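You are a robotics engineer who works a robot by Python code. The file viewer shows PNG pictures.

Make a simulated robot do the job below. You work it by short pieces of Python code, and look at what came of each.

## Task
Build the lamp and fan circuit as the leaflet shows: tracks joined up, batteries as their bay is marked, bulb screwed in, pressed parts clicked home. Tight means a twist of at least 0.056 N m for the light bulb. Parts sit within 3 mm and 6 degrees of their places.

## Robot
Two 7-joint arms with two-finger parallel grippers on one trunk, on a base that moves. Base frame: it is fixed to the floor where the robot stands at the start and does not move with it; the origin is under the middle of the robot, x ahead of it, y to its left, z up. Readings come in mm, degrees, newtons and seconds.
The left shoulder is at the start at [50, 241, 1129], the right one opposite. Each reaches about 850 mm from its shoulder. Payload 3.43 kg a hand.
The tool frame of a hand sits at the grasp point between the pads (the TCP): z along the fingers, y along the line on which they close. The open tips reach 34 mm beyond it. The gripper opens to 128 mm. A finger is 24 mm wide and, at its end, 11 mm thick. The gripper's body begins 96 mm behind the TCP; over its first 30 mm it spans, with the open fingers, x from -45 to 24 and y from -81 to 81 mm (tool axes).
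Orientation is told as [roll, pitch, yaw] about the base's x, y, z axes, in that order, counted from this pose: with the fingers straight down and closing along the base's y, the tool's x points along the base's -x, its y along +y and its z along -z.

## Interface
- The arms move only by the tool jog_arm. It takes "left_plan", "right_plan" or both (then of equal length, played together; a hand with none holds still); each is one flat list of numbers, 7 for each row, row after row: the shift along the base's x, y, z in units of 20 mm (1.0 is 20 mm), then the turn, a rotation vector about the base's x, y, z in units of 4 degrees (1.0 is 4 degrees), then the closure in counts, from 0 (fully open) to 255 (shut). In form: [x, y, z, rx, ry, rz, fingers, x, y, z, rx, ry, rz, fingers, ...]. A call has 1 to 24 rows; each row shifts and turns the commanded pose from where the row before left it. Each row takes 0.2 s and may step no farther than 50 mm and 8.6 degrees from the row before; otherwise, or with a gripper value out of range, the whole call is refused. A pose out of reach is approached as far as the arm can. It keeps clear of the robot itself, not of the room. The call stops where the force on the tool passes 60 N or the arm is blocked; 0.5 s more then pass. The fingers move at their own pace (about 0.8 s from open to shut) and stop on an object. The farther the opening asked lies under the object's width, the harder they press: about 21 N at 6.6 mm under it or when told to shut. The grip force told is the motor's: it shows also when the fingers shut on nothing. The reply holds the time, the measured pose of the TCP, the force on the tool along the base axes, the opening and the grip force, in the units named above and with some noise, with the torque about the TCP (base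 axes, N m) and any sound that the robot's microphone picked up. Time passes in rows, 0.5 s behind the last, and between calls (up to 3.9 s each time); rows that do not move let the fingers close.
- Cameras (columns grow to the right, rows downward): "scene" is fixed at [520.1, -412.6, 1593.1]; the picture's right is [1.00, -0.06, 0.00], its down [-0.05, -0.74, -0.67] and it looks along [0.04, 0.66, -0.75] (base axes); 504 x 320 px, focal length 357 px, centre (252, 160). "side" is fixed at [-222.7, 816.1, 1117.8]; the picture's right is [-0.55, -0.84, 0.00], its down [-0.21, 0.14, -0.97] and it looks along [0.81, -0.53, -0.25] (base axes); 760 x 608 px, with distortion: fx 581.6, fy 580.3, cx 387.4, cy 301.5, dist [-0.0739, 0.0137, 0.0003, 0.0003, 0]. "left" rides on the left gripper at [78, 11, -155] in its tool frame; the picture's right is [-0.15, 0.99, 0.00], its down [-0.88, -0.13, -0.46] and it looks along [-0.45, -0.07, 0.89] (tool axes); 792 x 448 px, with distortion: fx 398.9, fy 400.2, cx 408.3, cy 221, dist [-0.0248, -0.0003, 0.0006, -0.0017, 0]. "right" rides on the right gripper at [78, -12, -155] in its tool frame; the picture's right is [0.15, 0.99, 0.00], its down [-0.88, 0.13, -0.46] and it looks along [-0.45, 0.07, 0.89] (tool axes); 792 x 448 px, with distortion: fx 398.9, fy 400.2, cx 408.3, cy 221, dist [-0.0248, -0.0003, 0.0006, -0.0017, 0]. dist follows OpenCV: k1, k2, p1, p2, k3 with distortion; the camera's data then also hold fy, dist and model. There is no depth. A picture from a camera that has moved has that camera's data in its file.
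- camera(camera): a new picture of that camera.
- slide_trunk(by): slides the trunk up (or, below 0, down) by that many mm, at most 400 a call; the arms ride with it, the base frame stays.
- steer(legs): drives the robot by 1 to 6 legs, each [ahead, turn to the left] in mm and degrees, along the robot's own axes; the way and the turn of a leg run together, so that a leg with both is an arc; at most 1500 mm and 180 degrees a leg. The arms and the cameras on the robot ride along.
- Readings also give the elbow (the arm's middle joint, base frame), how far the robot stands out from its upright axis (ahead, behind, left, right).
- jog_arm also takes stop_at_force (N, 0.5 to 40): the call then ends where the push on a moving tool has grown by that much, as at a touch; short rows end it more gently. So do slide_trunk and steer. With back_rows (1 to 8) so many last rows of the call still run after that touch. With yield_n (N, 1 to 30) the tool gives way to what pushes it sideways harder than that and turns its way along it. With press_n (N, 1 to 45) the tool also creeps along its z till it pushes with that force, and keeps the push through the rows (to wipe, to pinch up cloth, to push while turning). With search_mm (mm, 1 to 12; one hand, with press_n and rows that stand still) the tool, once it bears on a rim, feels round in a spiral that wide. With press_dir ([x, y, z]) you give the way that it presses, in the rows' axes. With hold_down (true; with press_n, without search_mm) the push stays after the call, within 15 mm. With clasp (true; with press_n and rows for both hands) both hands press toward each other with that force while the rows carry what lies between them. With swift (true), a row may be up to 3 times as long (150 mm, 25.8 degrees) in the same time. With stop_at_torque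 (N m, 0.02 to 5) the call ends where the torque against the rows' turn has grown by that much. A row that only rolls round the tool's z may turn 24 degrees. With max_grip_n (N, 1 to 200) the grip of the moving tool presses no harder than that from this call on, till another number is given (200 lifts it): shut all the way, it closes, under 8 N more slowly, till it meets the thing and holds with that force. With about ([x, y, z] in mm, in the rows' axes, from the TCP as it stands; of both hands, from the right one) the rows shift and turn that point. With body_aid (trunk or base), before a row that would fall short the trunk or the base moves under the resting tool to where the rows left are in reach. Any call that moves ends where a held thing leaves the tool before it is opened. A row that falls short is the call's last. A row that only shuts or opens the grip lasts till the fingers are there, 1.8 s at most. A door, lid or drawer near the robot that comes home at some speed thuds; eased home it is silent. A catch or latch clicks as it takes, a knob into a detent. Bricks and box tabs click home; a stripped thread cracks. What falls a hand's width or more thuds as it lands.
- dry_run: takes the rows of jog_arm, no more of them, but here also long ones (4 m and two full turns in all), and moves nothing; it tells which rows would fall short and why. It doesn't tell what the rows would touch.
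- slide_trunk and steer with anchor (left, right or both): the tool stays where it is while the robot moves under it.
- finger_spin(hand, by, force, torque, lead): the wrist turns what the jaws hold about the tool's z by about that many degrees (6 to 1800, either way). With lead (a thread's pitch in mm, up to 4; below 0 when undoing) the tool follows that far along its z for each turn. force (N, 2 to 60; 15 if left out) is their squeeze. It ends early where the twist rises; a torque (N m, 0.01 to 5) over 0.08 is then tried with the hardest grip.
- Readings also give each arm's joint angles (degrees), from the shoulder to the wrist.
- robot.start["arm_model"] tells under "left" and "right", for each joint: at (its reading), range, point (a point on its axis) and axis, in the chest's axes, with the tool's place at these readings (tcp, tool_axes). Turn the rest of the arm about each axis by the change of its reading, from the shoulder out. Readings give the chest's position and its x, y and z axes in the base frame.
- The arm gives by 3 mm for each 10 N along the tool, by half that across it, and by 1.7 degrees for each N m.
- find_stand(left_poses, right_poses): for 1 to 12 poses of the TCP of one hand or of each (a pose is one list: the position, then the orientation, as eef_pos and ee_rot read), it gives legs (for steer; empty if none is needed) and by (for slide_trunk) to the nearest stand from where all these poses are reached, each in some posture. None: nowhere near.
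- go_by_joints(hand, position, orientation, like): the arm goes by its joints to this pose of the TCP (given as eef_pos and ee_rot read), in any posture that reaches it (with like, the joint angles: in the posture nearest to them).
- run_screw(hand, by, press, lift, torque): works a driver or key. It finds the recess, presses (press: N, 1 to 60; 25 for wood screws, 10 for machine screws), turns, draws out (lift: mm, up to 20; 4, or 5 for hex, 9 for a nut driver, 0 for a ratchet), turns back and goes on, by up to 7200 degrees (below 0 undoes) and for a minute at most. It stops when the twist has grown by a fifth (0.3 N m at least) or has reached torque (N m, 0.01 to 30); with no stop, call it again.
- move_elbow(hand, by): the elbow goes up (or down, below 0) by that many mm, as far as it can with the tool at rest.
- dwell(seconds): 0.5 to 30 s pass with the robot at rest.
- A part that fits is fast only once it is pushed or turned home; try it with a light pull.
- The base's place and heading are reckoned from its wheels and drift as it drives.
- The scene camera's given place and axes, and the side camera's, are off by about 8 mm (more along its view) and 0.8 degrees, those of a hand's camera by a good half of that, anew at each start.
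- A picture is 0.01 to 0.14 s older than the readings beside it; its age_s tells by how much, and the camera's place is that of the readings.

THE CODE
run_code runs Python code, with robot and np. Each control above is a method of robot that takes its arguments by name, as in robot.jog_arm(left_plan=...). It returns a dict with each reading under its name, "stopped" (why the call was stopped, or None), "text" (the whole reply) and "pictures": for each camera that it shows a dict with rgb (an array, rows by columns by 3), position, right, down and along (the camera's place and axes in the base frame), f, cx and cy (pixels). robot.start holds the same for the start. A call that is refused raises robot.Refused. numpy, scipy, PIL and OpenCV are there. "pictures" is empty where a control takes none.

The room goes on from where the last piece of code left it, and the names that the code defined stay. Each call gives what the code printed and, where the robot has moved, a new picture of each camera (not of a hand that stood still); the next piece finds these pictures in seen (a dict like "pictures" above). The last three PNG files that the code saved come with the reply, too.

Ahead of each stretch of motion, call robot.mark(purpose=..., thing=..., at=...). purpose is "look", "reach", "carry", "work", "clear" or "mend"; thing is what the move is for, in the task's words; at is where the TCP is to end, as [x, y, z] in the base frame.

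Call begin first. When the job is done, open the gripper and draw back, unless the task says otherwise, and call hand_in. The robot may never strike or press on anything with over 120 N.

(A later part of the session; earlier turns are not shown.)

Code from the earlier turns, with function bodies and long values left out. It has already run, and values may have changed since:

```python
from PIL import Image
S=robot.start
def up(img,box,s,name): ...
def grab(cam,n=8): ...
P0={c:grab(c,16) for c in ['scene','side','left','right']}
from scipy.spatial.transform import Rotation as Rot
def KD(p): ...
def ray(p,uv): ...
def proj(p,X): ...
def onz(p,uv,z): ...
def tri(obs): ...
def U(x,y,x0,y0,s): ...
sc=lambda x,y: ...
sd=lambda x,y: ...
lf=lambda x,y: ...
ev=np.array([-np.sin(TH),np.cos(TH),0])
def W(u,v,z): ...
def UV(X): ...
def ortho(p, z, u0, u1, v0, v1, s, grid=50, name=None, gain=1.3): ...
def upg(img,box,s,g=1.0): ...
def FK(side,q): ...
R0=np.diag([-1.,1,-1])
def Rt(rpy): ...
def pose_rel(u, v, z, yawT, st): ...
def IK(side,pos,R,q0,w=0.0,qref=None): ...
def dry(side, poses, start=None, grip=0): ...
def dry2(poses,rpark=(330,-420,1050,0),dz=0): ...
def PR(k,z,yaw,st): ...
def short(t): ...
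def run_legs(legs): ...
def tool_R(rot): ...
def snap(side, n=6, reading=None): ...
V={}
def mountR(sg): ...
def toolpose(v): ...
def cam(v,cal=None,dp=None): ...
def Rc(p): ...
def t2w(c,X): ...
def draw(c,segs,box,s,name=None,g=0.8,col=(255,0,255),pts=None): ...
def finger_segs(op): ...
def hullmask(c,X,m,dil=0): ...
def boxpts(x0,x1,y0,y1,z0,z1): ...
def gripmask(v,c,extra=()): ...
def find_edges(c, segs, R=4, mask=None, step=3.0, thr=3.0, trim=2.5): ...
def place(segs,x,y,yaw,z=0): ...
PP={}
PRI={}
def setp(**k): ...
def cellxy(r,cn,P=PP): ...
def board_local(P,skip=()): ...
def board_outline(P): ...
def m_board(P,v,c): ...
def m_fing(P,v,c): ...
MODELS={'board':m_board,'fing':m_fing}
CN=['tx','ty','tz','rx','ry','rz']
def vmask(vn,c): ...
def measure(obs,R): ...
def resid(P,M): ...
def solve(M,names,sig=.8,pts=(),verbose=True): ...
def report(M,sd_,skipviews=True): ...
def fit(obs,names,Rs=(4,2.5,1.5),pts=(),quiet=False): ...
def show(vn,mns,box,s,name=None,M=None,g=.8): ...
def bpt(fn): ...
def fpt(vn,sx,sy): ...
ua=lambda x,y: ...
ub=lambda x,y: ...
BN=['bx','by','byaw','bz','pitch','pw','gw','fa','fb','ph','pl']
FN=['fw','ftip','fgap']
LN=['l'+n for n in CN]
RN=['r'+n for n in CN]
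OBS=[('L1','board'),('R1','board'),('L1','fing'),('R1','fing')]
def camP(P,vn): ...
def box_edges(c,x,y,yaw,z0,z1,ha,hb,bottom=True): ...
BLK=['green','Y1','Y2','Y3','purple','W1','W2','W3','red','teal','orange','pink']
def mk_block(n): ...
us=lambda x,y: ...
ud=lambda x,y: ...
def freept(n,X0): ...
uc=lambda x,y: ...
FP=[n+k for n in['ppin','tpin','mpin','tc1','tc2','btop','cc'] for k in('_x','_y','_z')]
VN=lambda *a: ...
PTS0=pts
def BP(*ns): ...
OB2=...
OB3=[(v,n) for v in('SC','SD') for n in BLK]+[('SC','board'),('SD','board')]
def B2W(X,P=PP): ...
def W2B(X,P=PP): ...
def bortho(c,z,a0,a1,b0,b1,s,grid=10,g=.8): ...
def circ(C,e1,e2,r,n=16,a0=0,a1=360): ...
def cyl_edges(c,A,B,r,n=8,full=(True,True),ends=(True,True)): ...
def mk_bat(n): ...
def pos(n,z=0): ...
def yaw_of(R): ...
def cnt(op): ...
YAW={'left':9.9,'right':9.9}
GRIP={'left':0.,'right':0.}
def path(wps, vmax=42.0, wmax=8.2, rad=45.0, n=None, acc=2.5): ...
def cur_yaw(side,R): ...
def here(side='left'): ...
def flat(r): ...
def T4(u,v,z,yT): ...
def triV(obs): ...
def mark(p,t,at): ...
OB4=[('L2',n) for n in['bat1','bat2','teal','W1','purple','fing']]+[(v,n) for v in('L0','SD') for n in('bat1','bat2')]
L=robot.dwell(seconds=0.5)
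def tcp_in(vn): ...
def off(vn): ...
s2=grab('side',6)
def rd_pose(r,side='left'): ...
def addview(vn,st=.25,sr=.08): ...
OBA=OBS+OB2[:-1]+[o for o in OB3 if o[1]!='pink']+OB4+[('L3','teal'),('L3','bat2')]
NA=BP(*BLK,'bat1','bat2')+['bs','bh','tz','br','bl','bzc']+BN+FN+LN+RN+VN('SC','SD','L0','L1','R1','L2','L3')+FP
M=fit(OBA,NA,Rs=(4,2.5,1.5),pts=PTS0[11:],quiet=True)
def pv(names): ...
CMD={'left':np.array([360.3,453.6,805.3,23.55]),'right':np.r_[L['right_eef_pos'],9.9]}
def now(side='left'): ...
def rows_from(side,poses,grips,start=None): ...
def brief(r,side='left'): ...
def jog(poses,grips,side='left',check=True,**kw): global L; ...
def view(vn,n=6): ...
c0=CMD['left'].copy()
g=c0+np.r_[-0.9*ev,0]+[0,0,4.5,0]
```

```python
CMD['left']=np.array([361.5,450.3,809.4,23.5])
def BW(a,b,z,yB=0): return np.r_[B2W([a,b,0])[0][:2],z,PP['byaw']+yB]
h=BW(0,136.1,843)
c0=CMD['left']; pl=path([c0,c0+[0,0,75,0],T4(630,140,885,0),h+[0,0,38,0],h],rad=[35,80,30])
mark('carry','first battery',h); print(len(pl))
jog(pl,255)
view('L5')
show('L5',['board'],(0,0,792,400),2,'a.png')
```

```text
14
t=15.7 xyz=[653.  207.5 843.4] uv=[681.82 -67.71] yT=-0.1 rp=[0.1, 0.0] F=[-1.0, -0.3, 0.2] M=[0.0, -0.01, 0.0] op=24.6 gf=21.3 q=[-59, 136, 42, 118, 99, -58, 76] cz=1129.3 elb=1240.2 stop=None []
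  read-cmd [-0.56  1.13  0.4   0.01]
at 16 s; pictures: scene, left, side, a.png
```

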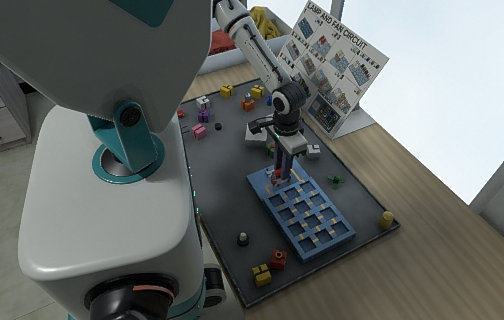

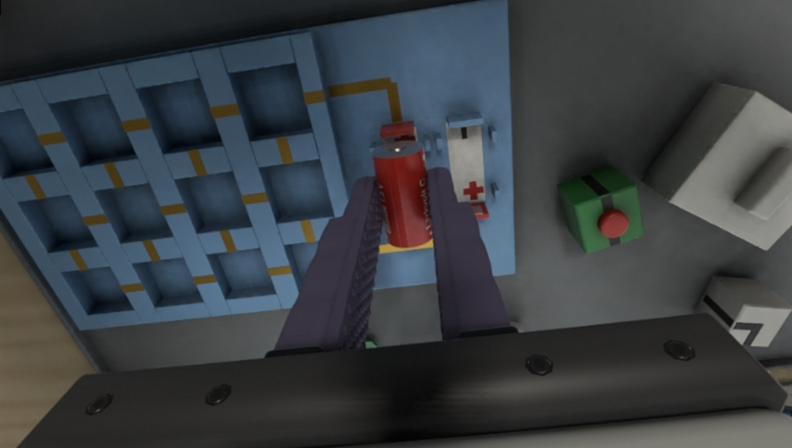

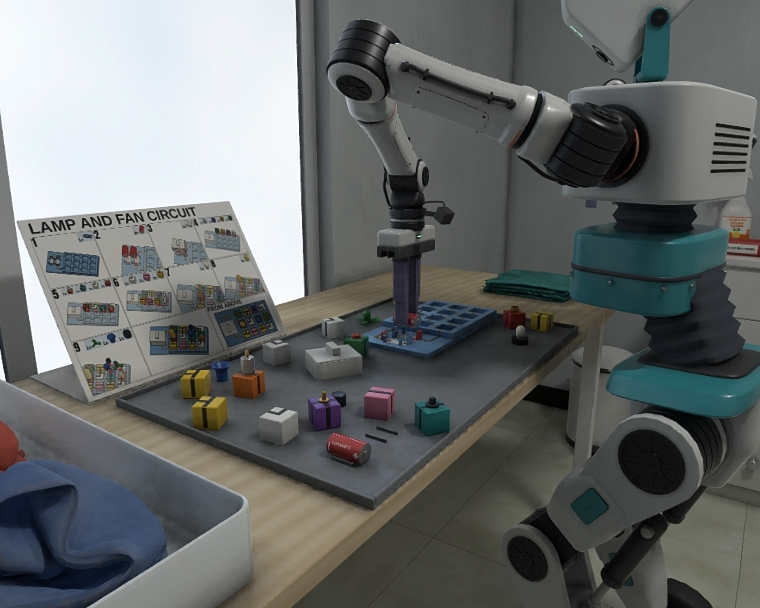

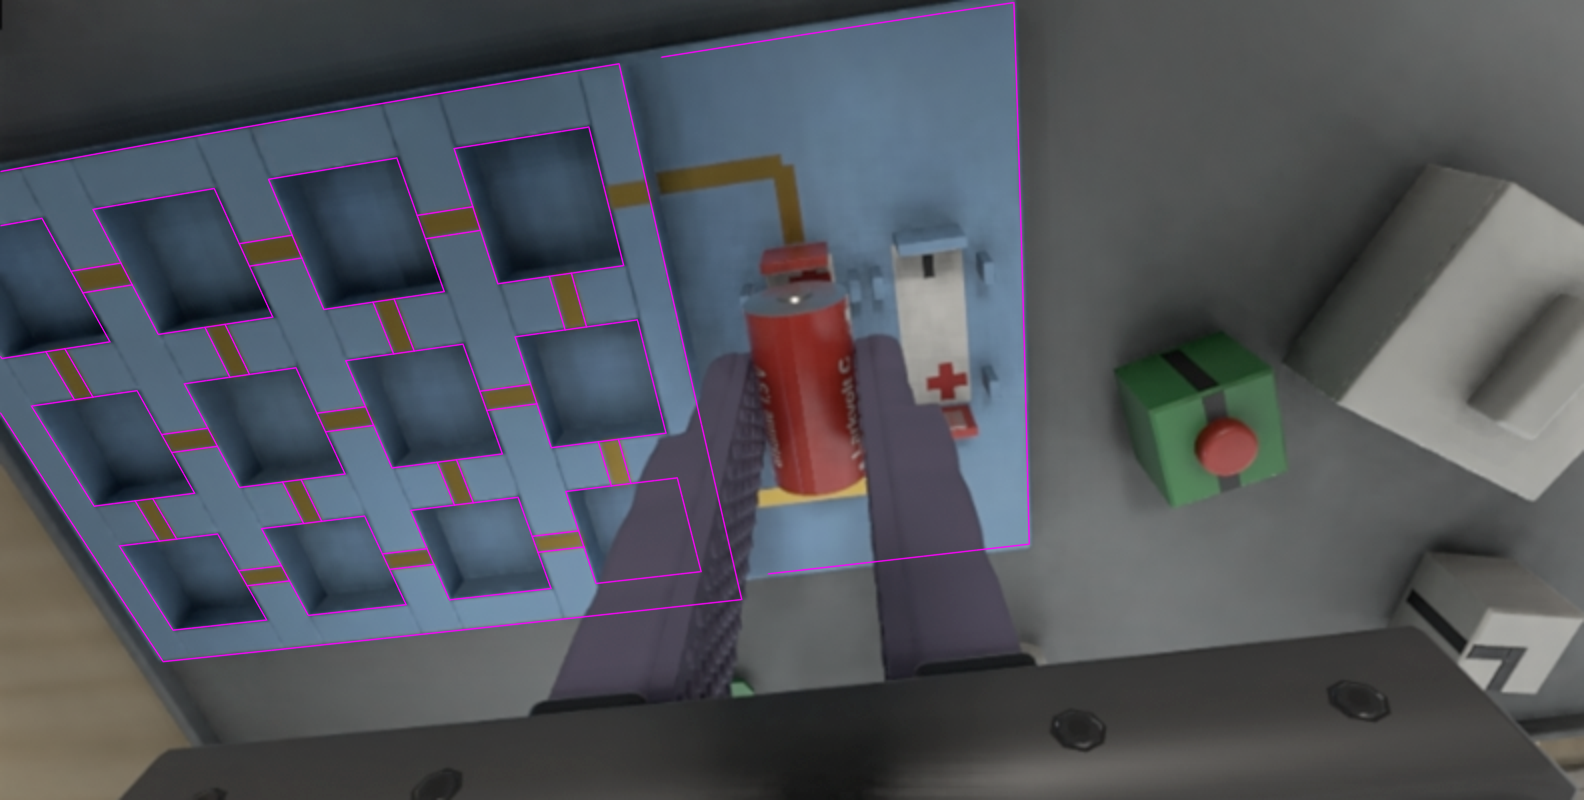

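```python
setp(yb1=(136.1,1),yb2=(172.3,1),ya=(0,1),lw=(10,1),wi=(25.5,1),wt=(2.5,.7),ww=(9,1),wh=(14.5,2))
def rect(a0,a1,b0,b1,z): return [([a0,b0,z],[a0,b1,z]),([a1,b0,z],[a1,b1,z]),([a0,b0,z],[a1,b0,z]),([a0,b1,z],[a1,b1,z])]
def m_bay(P,v,c):
    S_=[];z=-P['ph']
    for b in(P['yb1'],P['yb2']):
        S_+=[([-14,b+s*P['lw'],z],[14,b+s*P['lw'],z]) for s in(-1,1)]
        for s in(-1,1): S_+=rect(P['ya']+s*P['wi'],P['ya']+s*(P['wi']+P['wt']),b-P['ww'],b+P['ww'],z+P['wh'])
    return B2W(np.array(S_).reshape(-1,3),P).reshape(-1,2,3)
m_bay.trim=1.2; MODELS['bay']=m_bay
YN=['yb1','yb2','ya','lw','wi','wt','ww','wh']
# held things: pose in the tool frame
def held_frame(P,c,n):
    p,R=c['tool']; Rh=R@R0@Rot.from_euler('xyz',[P[n+'rx'],P[n+'ry'],P[n+'rz']],degrees=True).as_matrix()
    return p+R@np.array([P[n+'x'],P[n+'y'],P[n+'z']]),Rh
def HN(n): return [n+k for k in('x','y','z','rx','ry','rz')]
def m_heldbat(P,v,c):
    C,R=held_frame(P,c,'hb'); d=R[:,0]*P['bl']/2
    return cyl_edges(c,C-d,C+d,P['br'],n=8)
m_heldbat.trim=1; MODELS['held_bat']=m_heldbat
setp(hbx=(-.7,2),hby=(0,1),hbz=(31.4,.7),hbrx=(0,.01),hbry=(0,1),hbrz=(0,1))
c=camP(PP,'L5'); V['L5']['occ']=[t2w(c,boxpts(-27,27,-14,14,17,45))]
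M=fit([('L5','held_bat')],HN('hb'),Rs=(3,1.5))
OBA=OBA+[('L5','board'),('L5','green'),('L5','bay'),('L1','bay'),('L5','held_bat')]
NA=NA+VN('L5')+YN+HN('hb')
M=fit(OBA,NA,Rs=(2,1.2),pts=PTS0[11:],quiet=True)
pv(LN+VN('L1','L5')+['bs','bh','tz','br','bl','bzc','fgap']+BN+YN+HN('hb'))
print(' '.join(f'{vn}/{mn}:{np.median(abs(r)):.2f}' for (vn,mn,_),r in zip(M,resid(PP,M)) if vn=='L5'))
show('L5',['bay','held_bat'],(350,100,520,260),7,'a.png',M)
c=camP(PP,'L5'); print(W2B(held_frame(PP,c,'hb')[0]),tcp_in('L5'))
```

```text
hbx=0.24(0.20) hby=0.25(0.09) hbz=31.91(0.44) hbrx=0.00(0.01) hbry=1.01(0.40) hbrz=-0.25(0.25)
L5/held_bat:n90,m0.22
ltx=0.92 lty=3.50 ltz=0.74 lrx=0.43 lry=0.14 lrz=-0.39 L1tx=-0.05 L1ty=0.34 L1tz=0.01 L1rx=0.07 L1ry=0.04 L1rz=0.15 L5tx=0.03 L5ty=-0.12 L5tz=0.04 L5rx=-0.08 L5ry=0.04 L5rz=-0.02 bs=33.93 bh=31.07 tz=767.27 br=12.64 bl=47.96 bzc=10.73 fgap=0.37 bx=706.76 by=81.47 byaw=23.21 bz=788.74 pitch=49.93 pw=35.15 gw=5.91 fa=79.92 fb=102.84 ph=12.23 pl=199.36 yb1=136.49 yb2=172.76 ya=0.57 lw=9.74 wi=25.64 wt=3.16 ww=9.18 wh=14.62 hbx=0.43 hby=0.26 hbz=31.61 hbrx=0.00 hbry=1.09 hbrz=-0.26
L5/board:0.13 L5/green:0.18 L5/bay:0.17 L5/held_bat:0.20
[[ -0.22 137.18  23.09]] [653.03 207.38 843.44  23.18]
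at 16 s; pictures: a.png
```

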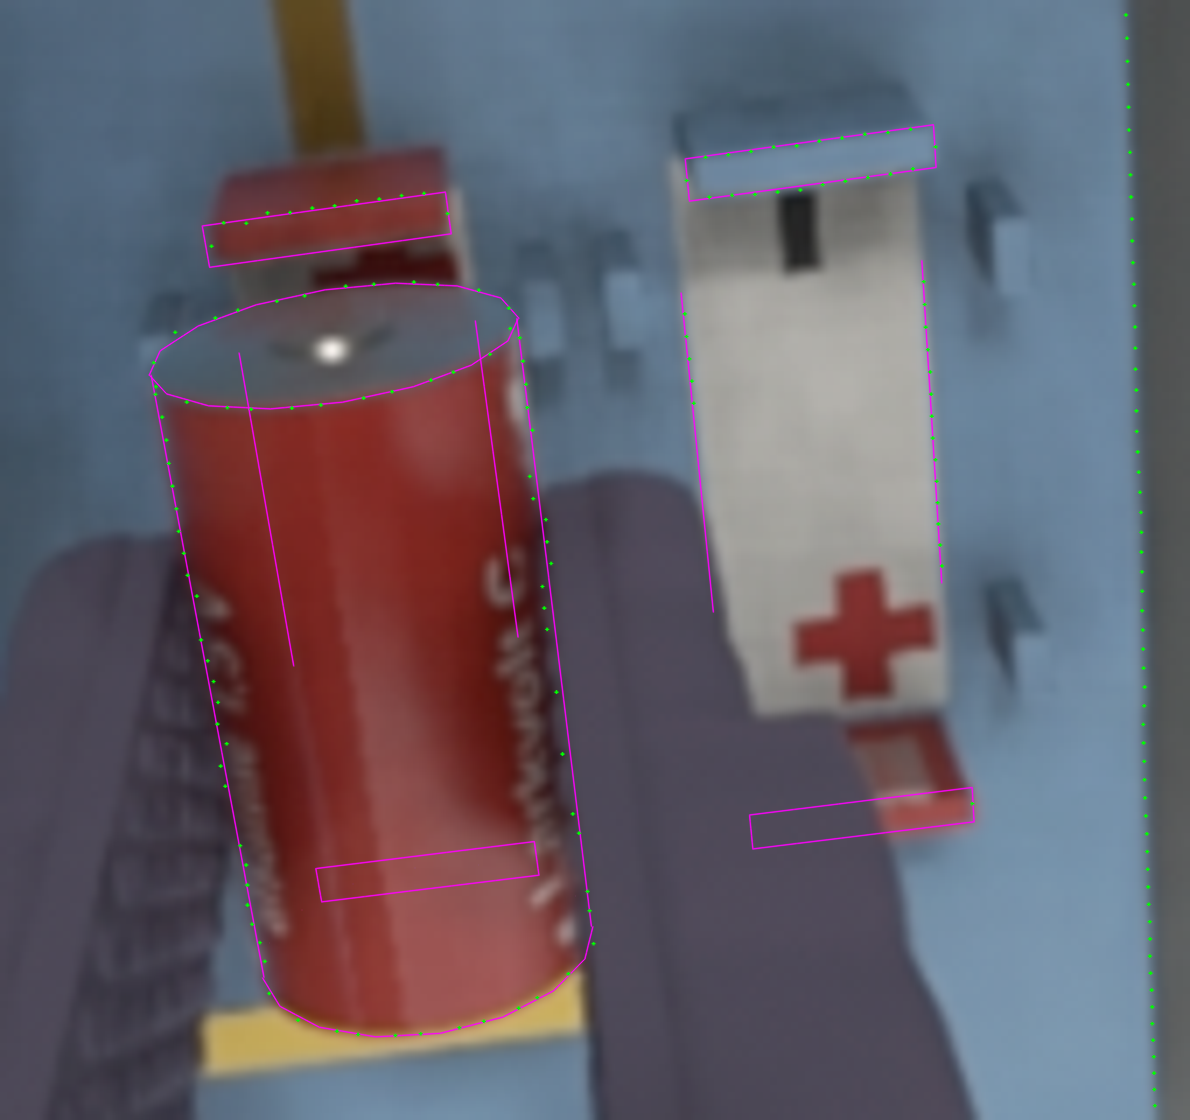

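```python
def dB(a,b,z=0,yaw=0): return np.r_[B2W([a,b,0])[0]-B2W([0,0,0])[0]+[0,0,z],yaw]
c0=CMD['left'].copy(); c1=c0+dB(1.4,-.7,-2,0.25)
pl=[c1,c1+[0,0,-2,0]]+[c1+[0,0,-z,0] for z in np.arange(5,24,3.)]+[c1+[0,0,-25,0]]
mark('work','first battery (press into the bay)',c1+[0,0,-20,0])
jog(pl,255,stop_at_force=15)
view('L6'); show('L6',['bay','held_bat'],(330,100,530,280),5,'a.png')
print(W2B(held_frame(PP,camP(PP,'L6'),'hb')[0]))
```

```text
t=18.3 xyz=[654.9 207.  824.7] uv=[683.37 -68.92] yT=0.2 rp=[0.0, -0.1] F=[-0.3, -0.6, 1.1] M=[0.04, 0.01, -0.01] op=24.6 gf=21.0 q=[-62, 138, 41, 117, 97, -55, 77] cz=1129.2 elb=1229.5 stop=stopped in row 10 (left hand): the force on the tool changed by as much as was asked; the commanded pose now lies on the row's line, as far along as the tool got ["stopped in row 10 (left hand): the force on the tool changed by as much as was asked; the commanded pose now lies on the row's line, as far along as the tool got"]
  read-cmd [-0.22  0.72  8.7   0.06]
[[  1.45 136.06   4.35]]
at 18 s; pictures: scene, left, side, a.png
```

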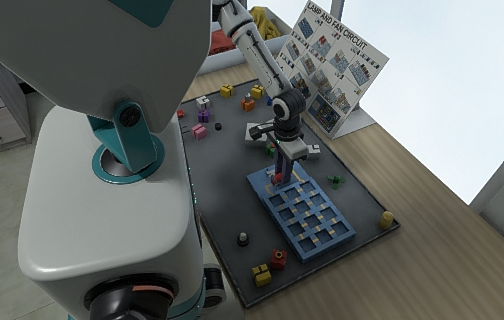

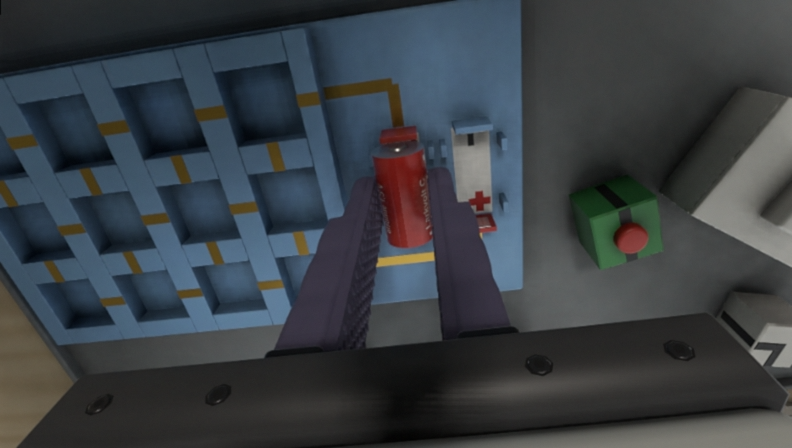

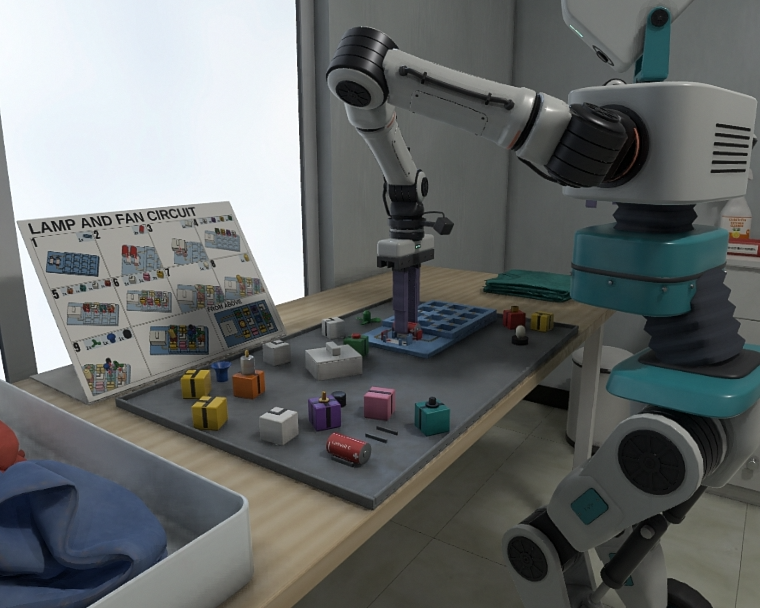

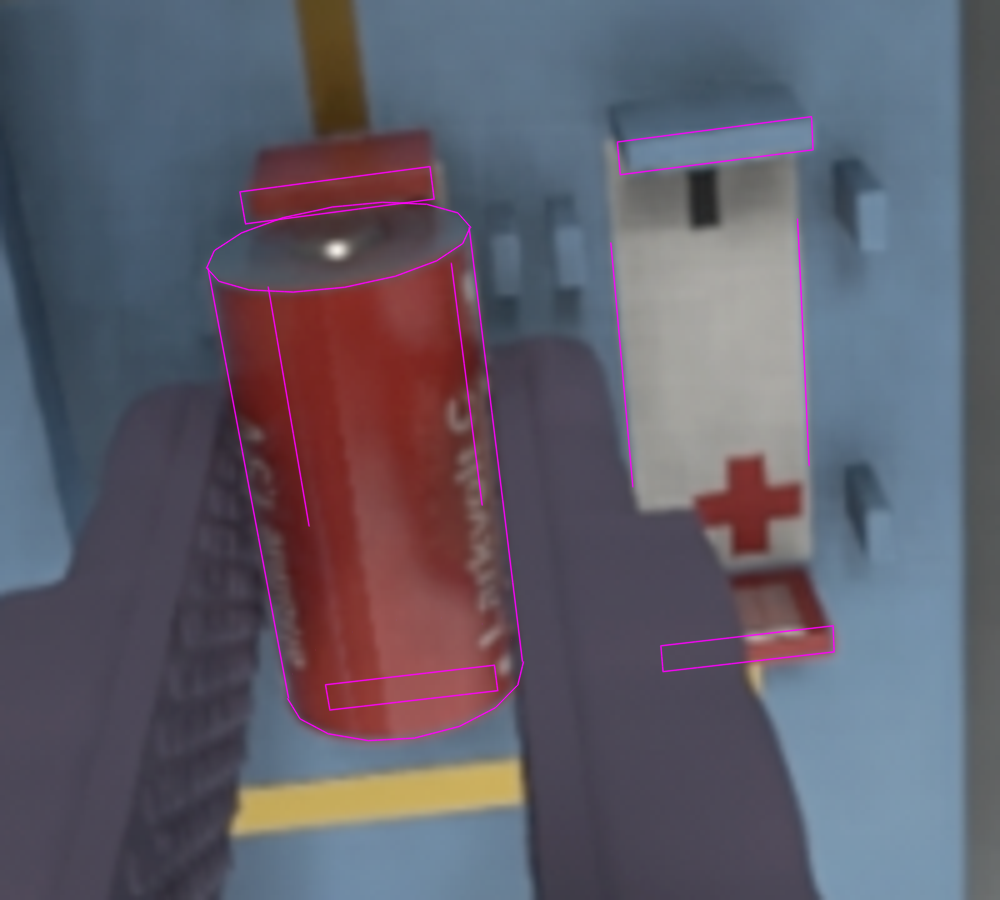

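```python
CMD['left'][2]=824.3
def press(n,rows=4,g=None,**kw):
    global L
    g=GRIP['left'] if g is None else g
    L=robot.jog_arm(left_plan=[0,0,0,0,0,0,g]*rows,press_n=n,**kw); brief(L)
    CMD['left'][2]=L['left_eef_pos'][2]
    return L
press(25)
view('L7'); 
fit([('L7','held_bat')],HN('hb'),Rs=(4,2,1.5))
show('L7',['bay','held_bat'],(330,100,530,280),4,'a.png')
print(W2B(held_frame(PP,camP(PP,'L7'),'hb')[0]))
```

```text
t=19.3 xyz=[654.7 206.8 824.5] uv=[683.11 -69.03] yT=0.4 rp=[0.1, -0.7] F=[-6.1, 4.0, 24.8] M=[0.13, -0.06, 0.02] op=24.6 gf=20.9 q=[-62, 138, 40, 117, 97, -55, 78] cz=1130.2 elb=1229.7 stop=None []
hbx=0.21(0.22) hby=-0.03(0.10) hbz=31.88(0.47) hbrx=0.00(0.01) hbry=0.79(0.43) hbrz=-0.92(0.31)
L7/held_bat:n89,m0.44
[[  1.73 135.73   3.88]]
at 19 s; pictures: scene, side, a.png
```

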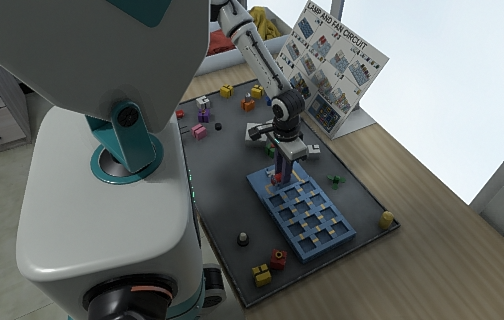

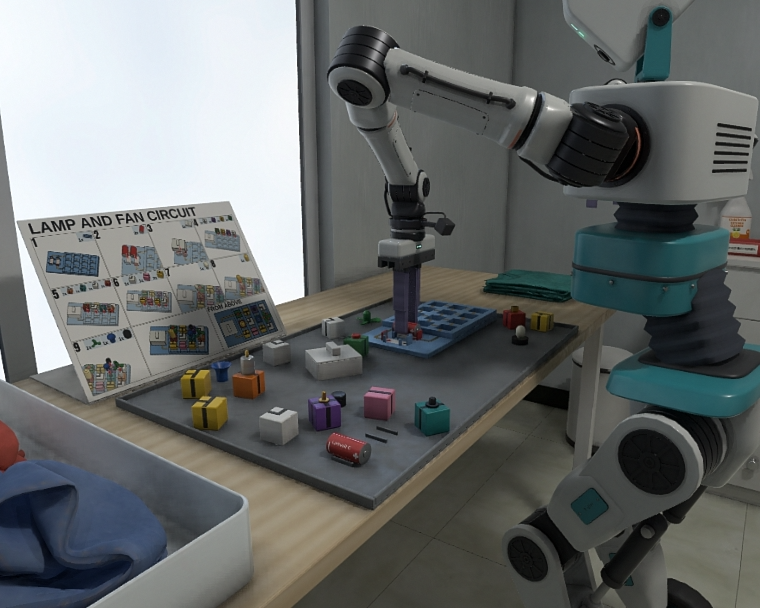

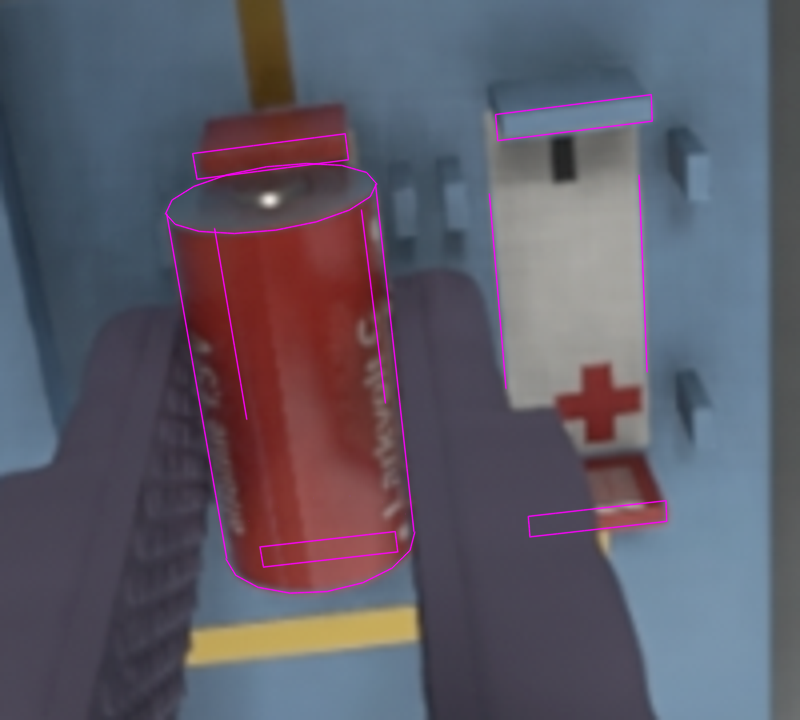

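```python
print(L['text'])
def fview(vn,cam_='side',n=10):
    V[vn]=dict(grab(cam_,n),side=cam_,link='SD' if cam_=='side' else 'SC'); return V[vn]
fview('S7'); cs=camP(PP,'S7'); c=camP(PP,'L7')
C,R=held_frame(PP,c,'hb'); d=R[:,0]*24
segs=np.vstack([cyl_edges(cs,C-d,C+d,12.7),[t2w(c,s) for s in finger_segs(24.6)]])
a=draw(cs,segs,(378,305,428,350),15,g=.7); b=draw(cs,[],(378,305,428,350),15,g=.7)
Image.fromarray(np.hstack([a,b])).save('a.png')
upg(V['L7']['rgb'],(360,115,460,195),13,.7).save('b.png')
```

```text
time_s: 19.3
left_eef_pos: [654.7, 206.8, 824.5]
left_ee_rot: [0.1, -0.7, 23.7]
left_force: [-6.1, 4.0, 24.8]
left_mean force: [-4.8, 2.82, 18.86]
left_moment: [0.13, -0.06, 0.02]
left_opening: 24.6
left_finger_force: 20.9
left_joint angles: [-61.7, 137.9, 40.4, 117.1, 96.6, -54.9, 77.6]
left_elbow: [493.3, 392.6, 1229.7]
right_eef_pos: [697.4, -423.6, 1030.6]
right_ee_rot: [0.0, -0.2, 9.9]
right_force: [0.0, 0.5, 1.0]
right_mean force: [-0.15, -0.15, -0.07]
right_moment: [0.02, -0.02, -0.02]
right_opening: 128.0
right_finger_force: 0.0
right_joint angles: [109.6, 84.5, -83.5, 117.8, -75.4, 111.9, -143.8]
right_elbow: [491.2, -612.5, 1150.5]
left joints allow a turn about the tool's z of: [250.0, -90.0]
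trunk travel left (down, up): [-301.0, 100.0]
robot x, y, heading: [305.9, -84.8, 9.9]
stands out: [442.0, 280.0, 512.0, 610.0]
chest position: [302.8, -86.5, 1130.2]
chest axes: [[0.9851, 0.1722, 0.0021], [-0.1722, 0.9851, 0.0006], [-0.002, -0.0009, 1.0]]
at 19 s; pictures: a.png, b.png
```

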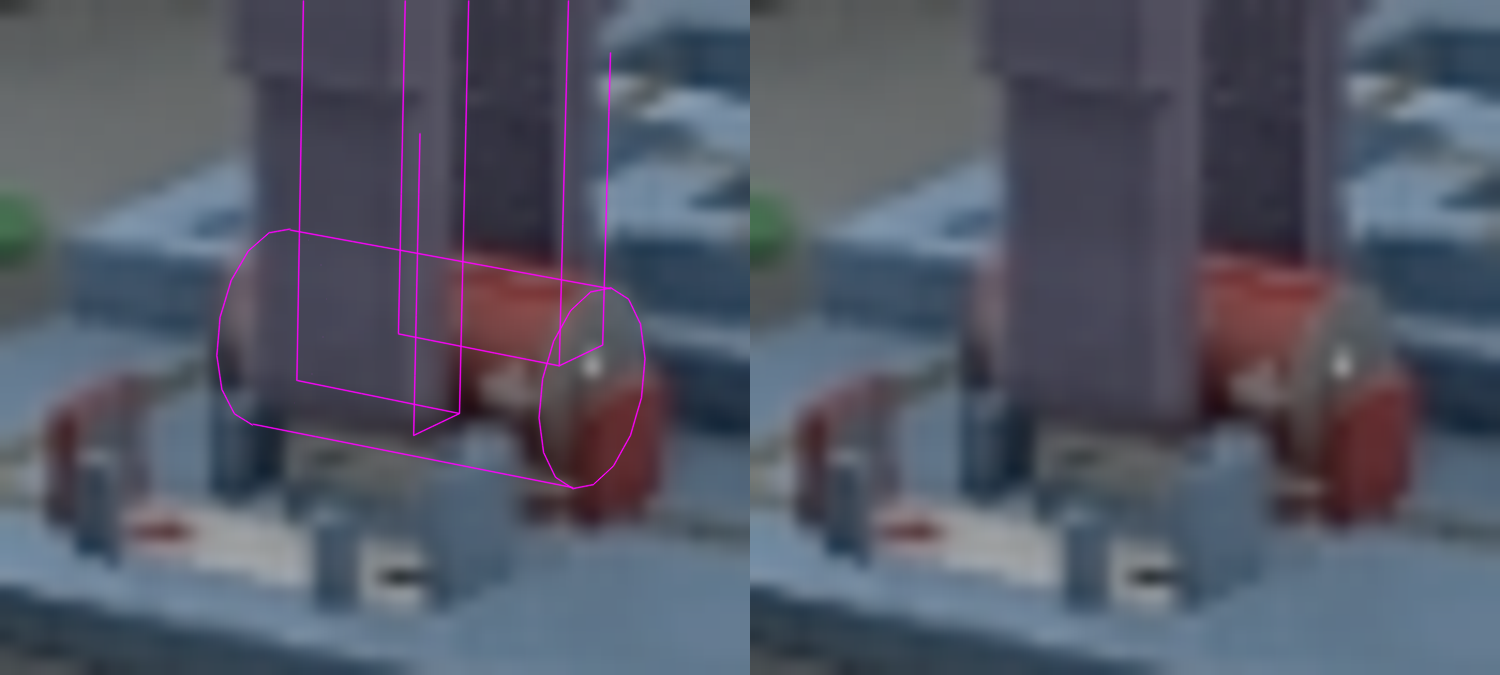

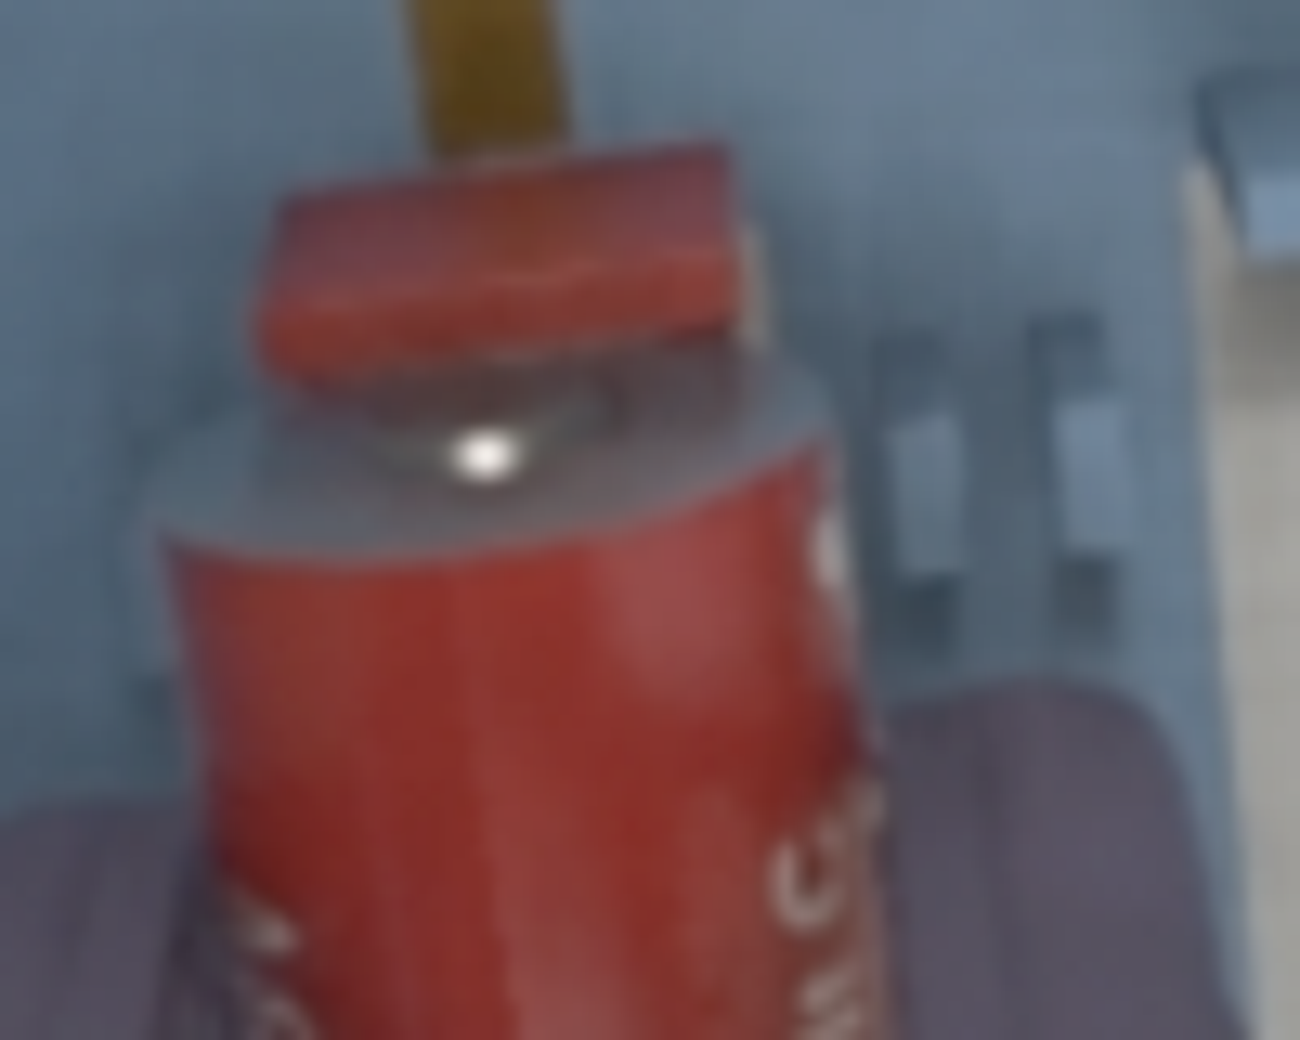

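```python
setp(pa=(17,1),pl2=(3,.5),pb=(14.8,.7),pt=(1.25,.4),phh=(12.5,2))
def m_posts(P,v,c):
    S_=[];z=-P['ph']+P['phh']
    for b in(P['yb1'],P['yb2']):
        for s in(-1,1):
            for t in(-1,1):
                a=P['ya']+s*P['pa'];bb=b+t*P['pb']; S_+=rect(a-P['pl2'],a+P['pl2'],bb-P['pt'],bb+P['pt'],z)
    return B2W(np.array(S_).reshape(-1,3),P).reshape(-1,2,3)
m_posts.trim=.6; MODELS['posts']=m_posts
V['L6']['occ']=[t2w(camP(PP,'L6'),boxpts(-27,27,-13,13,19,44))]
fit([('L6','board')],VN('L6'),Rs=(2,1.2))
M=fit([('L5','posts'),('L6','posts'),('L1','posts')],['pa','pl2','pb','pt','phh'],Rs=(2,1.2,1.2))
a=show('L6',['posts','bay'],(420,110,520,240),7); b=show('L1',['posts','bay'],(330,130,420,221),10)
Image.fromarray(np.hstack([a,b])).save('a.png')
print(W2B(tcp_in('L6')[:3]),W2B(tcp_in('L7')[:3]),PP['bz']-PP['ph']+PP['phh'])
show('SD',['posts','bay'],(378,318,428,350),20,'b.png')
```

```text
L6/board:n1303,m0.15
pa=17.17(0.12) pl2=3.02(0.11) pb=14.94(0.10) pt=1.30(0.09) phh=11.71(0.32)
L5/posts:n22,m0.27 L6/posts:n29,m0.39 L1/posts:n31,m0.17
[[  1.8  135.71  36.35]] [[  1.56 135.7   35.76]] 788.2165448806672
at 19 s; pictures: a.png, b.png
```

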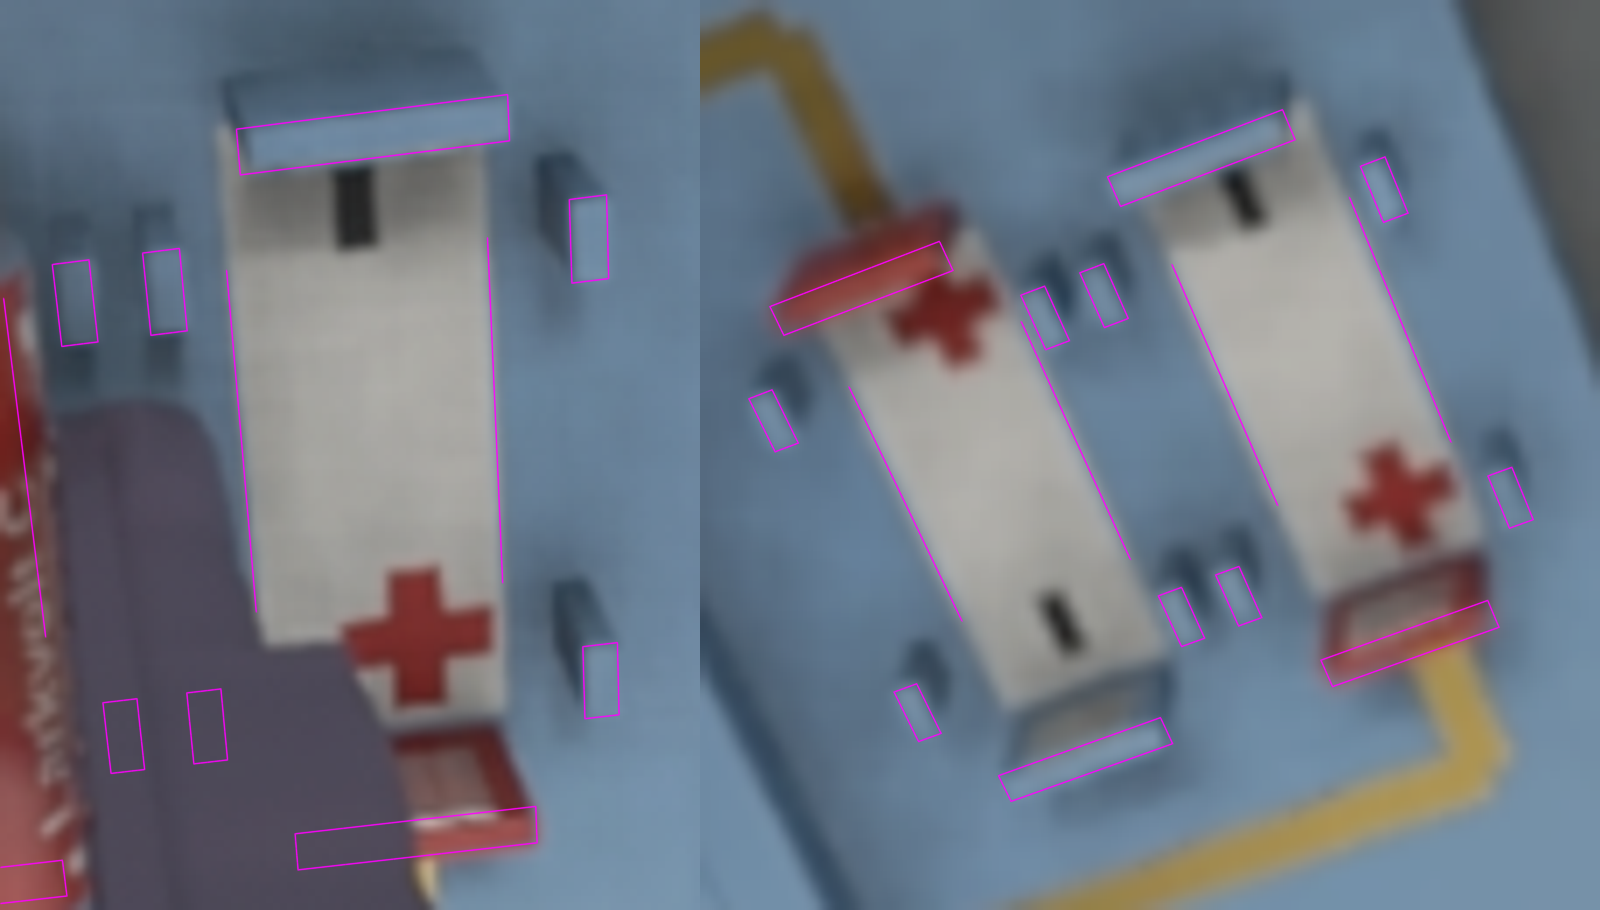

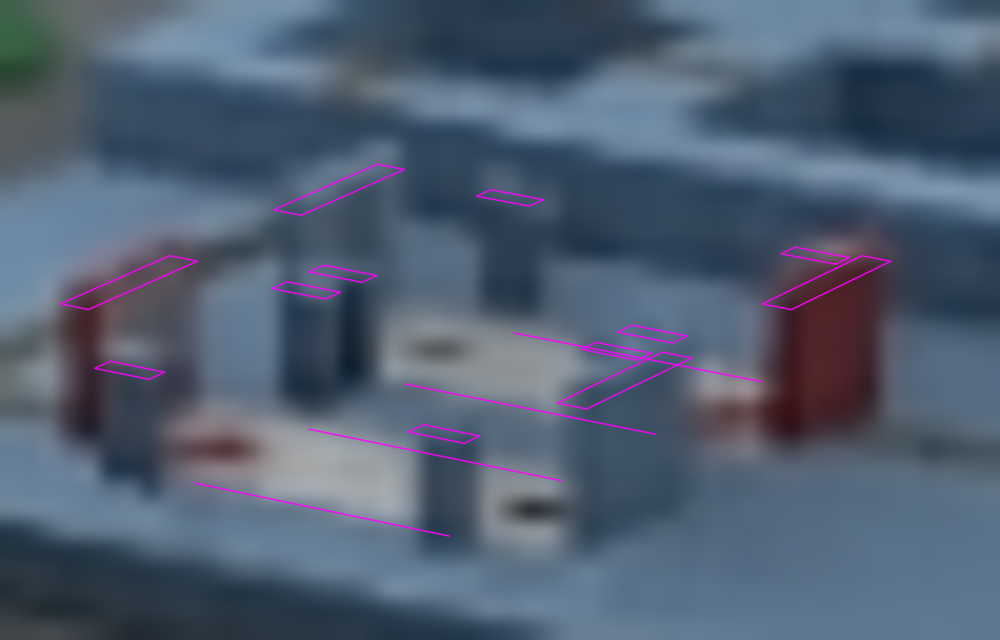

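```python
setp(ya=(0,.05),wh=(16.2,1),phh=(13.3,1))
fit([(v,m) for v in('L5','L6','L1') for m in('posts','bay')],['pa','pl2','pb','pt','phh']+YN,Rs=(1.5,1.2))
c0=CMD['left'].copy(); c1=c0+dB(-1.1,.8,1.0)
pl=[c0+[0,0,1,0],c1,c1]+[c1+[0,0,-z,0] for z in np.arange(2,15,2.)]
mark('mend','first battery (finger off the post, press in)',c1+[0,0,-4.5,0])
jog(pl,255,stop_at_force=20)
view('L8'); fit([('L8','held_bat')],HN('hb'),Rs=(4,2,1.5))
print(W2B(held_frame(PP,camP(PP,'L8'),'hb')[0]),W2B(tcp_in('L8')[:3]))
```

```text
pa=17.03(0.12) pl2=3.00(0.11) pb=14.77(0.08) pt=1.32(0.07) phh=13.06(0.31) yb1=136.78(0.14) yb2=172.78(0.06) ya=-0.00(0.05) lw=9.72(0.08) wi=25.54(0.11) wt=3.11(0.12) ww=8.94(0.17) wh=16.58(0.33)
L5/posts:n22,m0.17 L5/bay:n55,m0.14 L6/posts:n29,m0.18 L6/bay:n46,m0.13 L1/posts:n32,m0.11 L1/bay:n69,m0.25
t=20.9 xyz=[654.6 207.3 824.6] uv=[683.21 -68.53] yT=0.5 rp=[-0.1, -0.3] F=[0.8, 0.8, 3.2] M=[0.13, -0.03, 0.02] op=24.6 gf=20.8 q=[-61, 138, 40, 117, 97, -55, 77] cz=1129.5 elb=1231.2 stop=stopped in row 5 (left hand): the force on the tool changed by as much as was asked; the commanded pose now lies on the row's line, as far along as the tool got ["stopped in row 5 (left hand): the force on the tool changed by as much as was asked; the commanded pose now lies on the row's line, as far along as the tool got"]
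  read-cmd [ 0.8   0.72 13.1   0.36]
hbx=0.22(0.22) hby=-0.10(0.09) hbz=31.85(0.48) hbrx=0.00(0.01) hbry=0.72(0.45) hbrz=-1.16(0.31)
L8/held_bat:n86,m0.36
[[  1.61 136.05   4.01]] [[  1.66 136.2   35.86]]
at 21 s; pictures: scene, side
```

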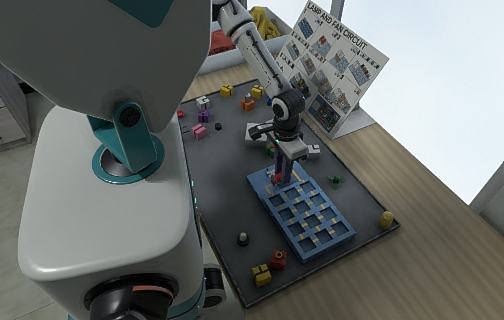

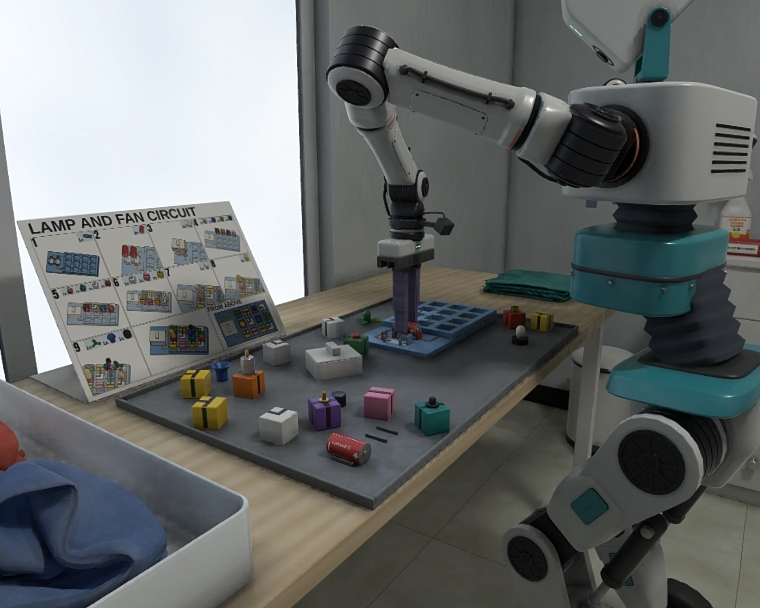

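```python
print([l for l in L['text'].split('\n') if not l.startswith('right')])
CMD['left'][2]=824.0
c0=CMD['left'].copy()
mark('mend','first battery (finger off the post, press in)',c0+[0,0,3,0])
jog([c0+[0,0,1.5,0],c0+[0,0,3,0],c0+[0,0,3,0],c0+[0,0,3,0]],255,stop_at_force=6)
print(W2B(here()[:3]))
```

```text
['time_s: 20.9', 'left_eef_pos: [654.6, 207.3, 824.6]', 'left_ee_rot: [-0.1, -0.3, 23.8]', 'left_force: [0.8, 0.8, 3.2]', 'left_moment: [0.13, -0.03, 0.02]', 'left_opening: 24.6', 'left_finger_force: 20.8', 'left_joint angles: [-61.3, 137.6, 40.1, 117.4, 96.9, -54.8, 77.4]', 'left_elbow: [491.4, 394.1, 1231.2]', "left joints allow a turn about the tool's z of: [250.0, -90.0]", 'trunk travel left (down, up): [-301.0, 100.0]', 'robot x, y, heading: [305.9, -84.8, 9.9]', 'stands out: [442.0, 280.0, 513.0, 609.0]', 'chest position: [304.3, -85.4, 1129.5]', 'chest axes: [[0.9851, 0.172, 0.0002], [-0.172, 0.9851, 0.0001], [-0.0002, -0.0001, 1.0]]', "stopped in row 5 (left hand): the force on the tool changed by as much as was asked; the commanded pose now lies on the row's line, as far along as the tool got"]
t=21.9 xyz=[653.5 207.5 827.2] uv=[682.28 -67.91] yT=0.4 rp=[-0.2, -0.1] F=[-0.5, -0.2, -1.4] M=[-0.02, 0.02, 0.02] op=24.6 gf=21.2 q=[-61, 137, 40, 118, 97, -55, 77] cz=1129.7 elb=1234.9 stop=None []
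  read-cmd [-0.3   0.92  0.2   0.26]
[[  0.73 136.82  38.46]]
at 22 s; pictures: scene, side
```

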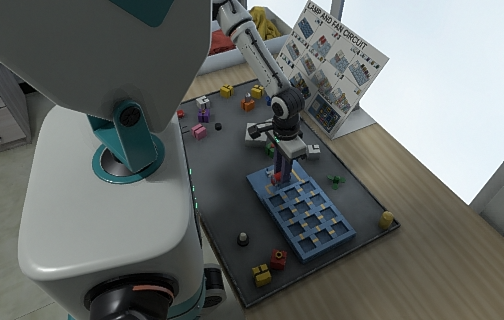

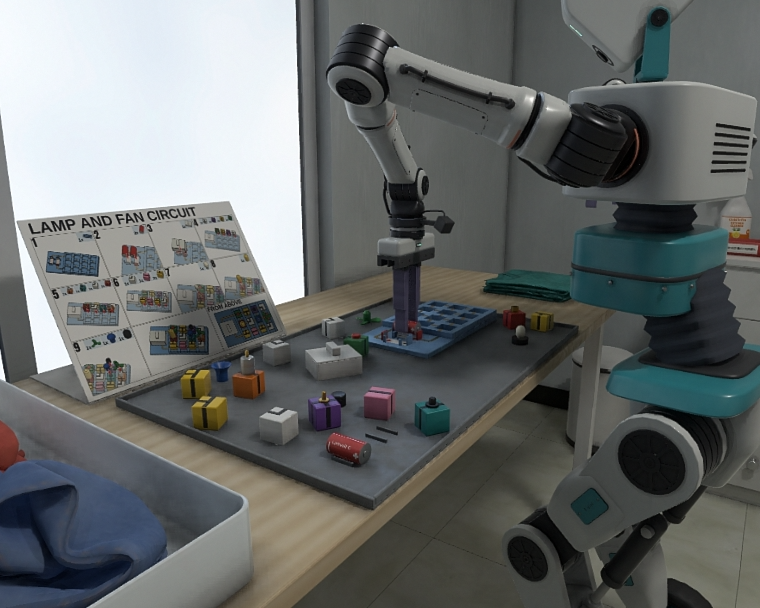

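```python
c0=CMD['left'].copy()
mark('work','first battery (press into the bay)',c0+[0,0,-6,0])
jog([c0+[0,0,-z,0] for z in np.arange(2,17,2.)],255,stop_at_force=20)
print(W2B(here()[:3]))
```

```text
t=24.3 xyz=[655.  208.5 818.7] uv=[684.05 -67.59] yT=0.2 rp=[0.1, 0.1] F=[-1.1, -0.2, -0.2] M=[0.01, 0.01, 0.02] op=24.5 gf=21.1 q=[-62, 138, 40, 117, 97, -54, 77] cz=1129.5 elb=1228.4 stop=stopped in row 8 (left hand): the force on the tool changed by as much as was asked; the commanded pose now lies on the row's line, as far along as the tool got ["stopped in row 8 (left hand): the force on the tool changed by as much as was asked; the commanded pose now lies on the row's line, as far along as the tool got"]
  read-cmd [1.2  1.92 7.7  0.06]
[[  2.5  137.14  29.96]]
at 24 s; pictures: scene, left, side
```

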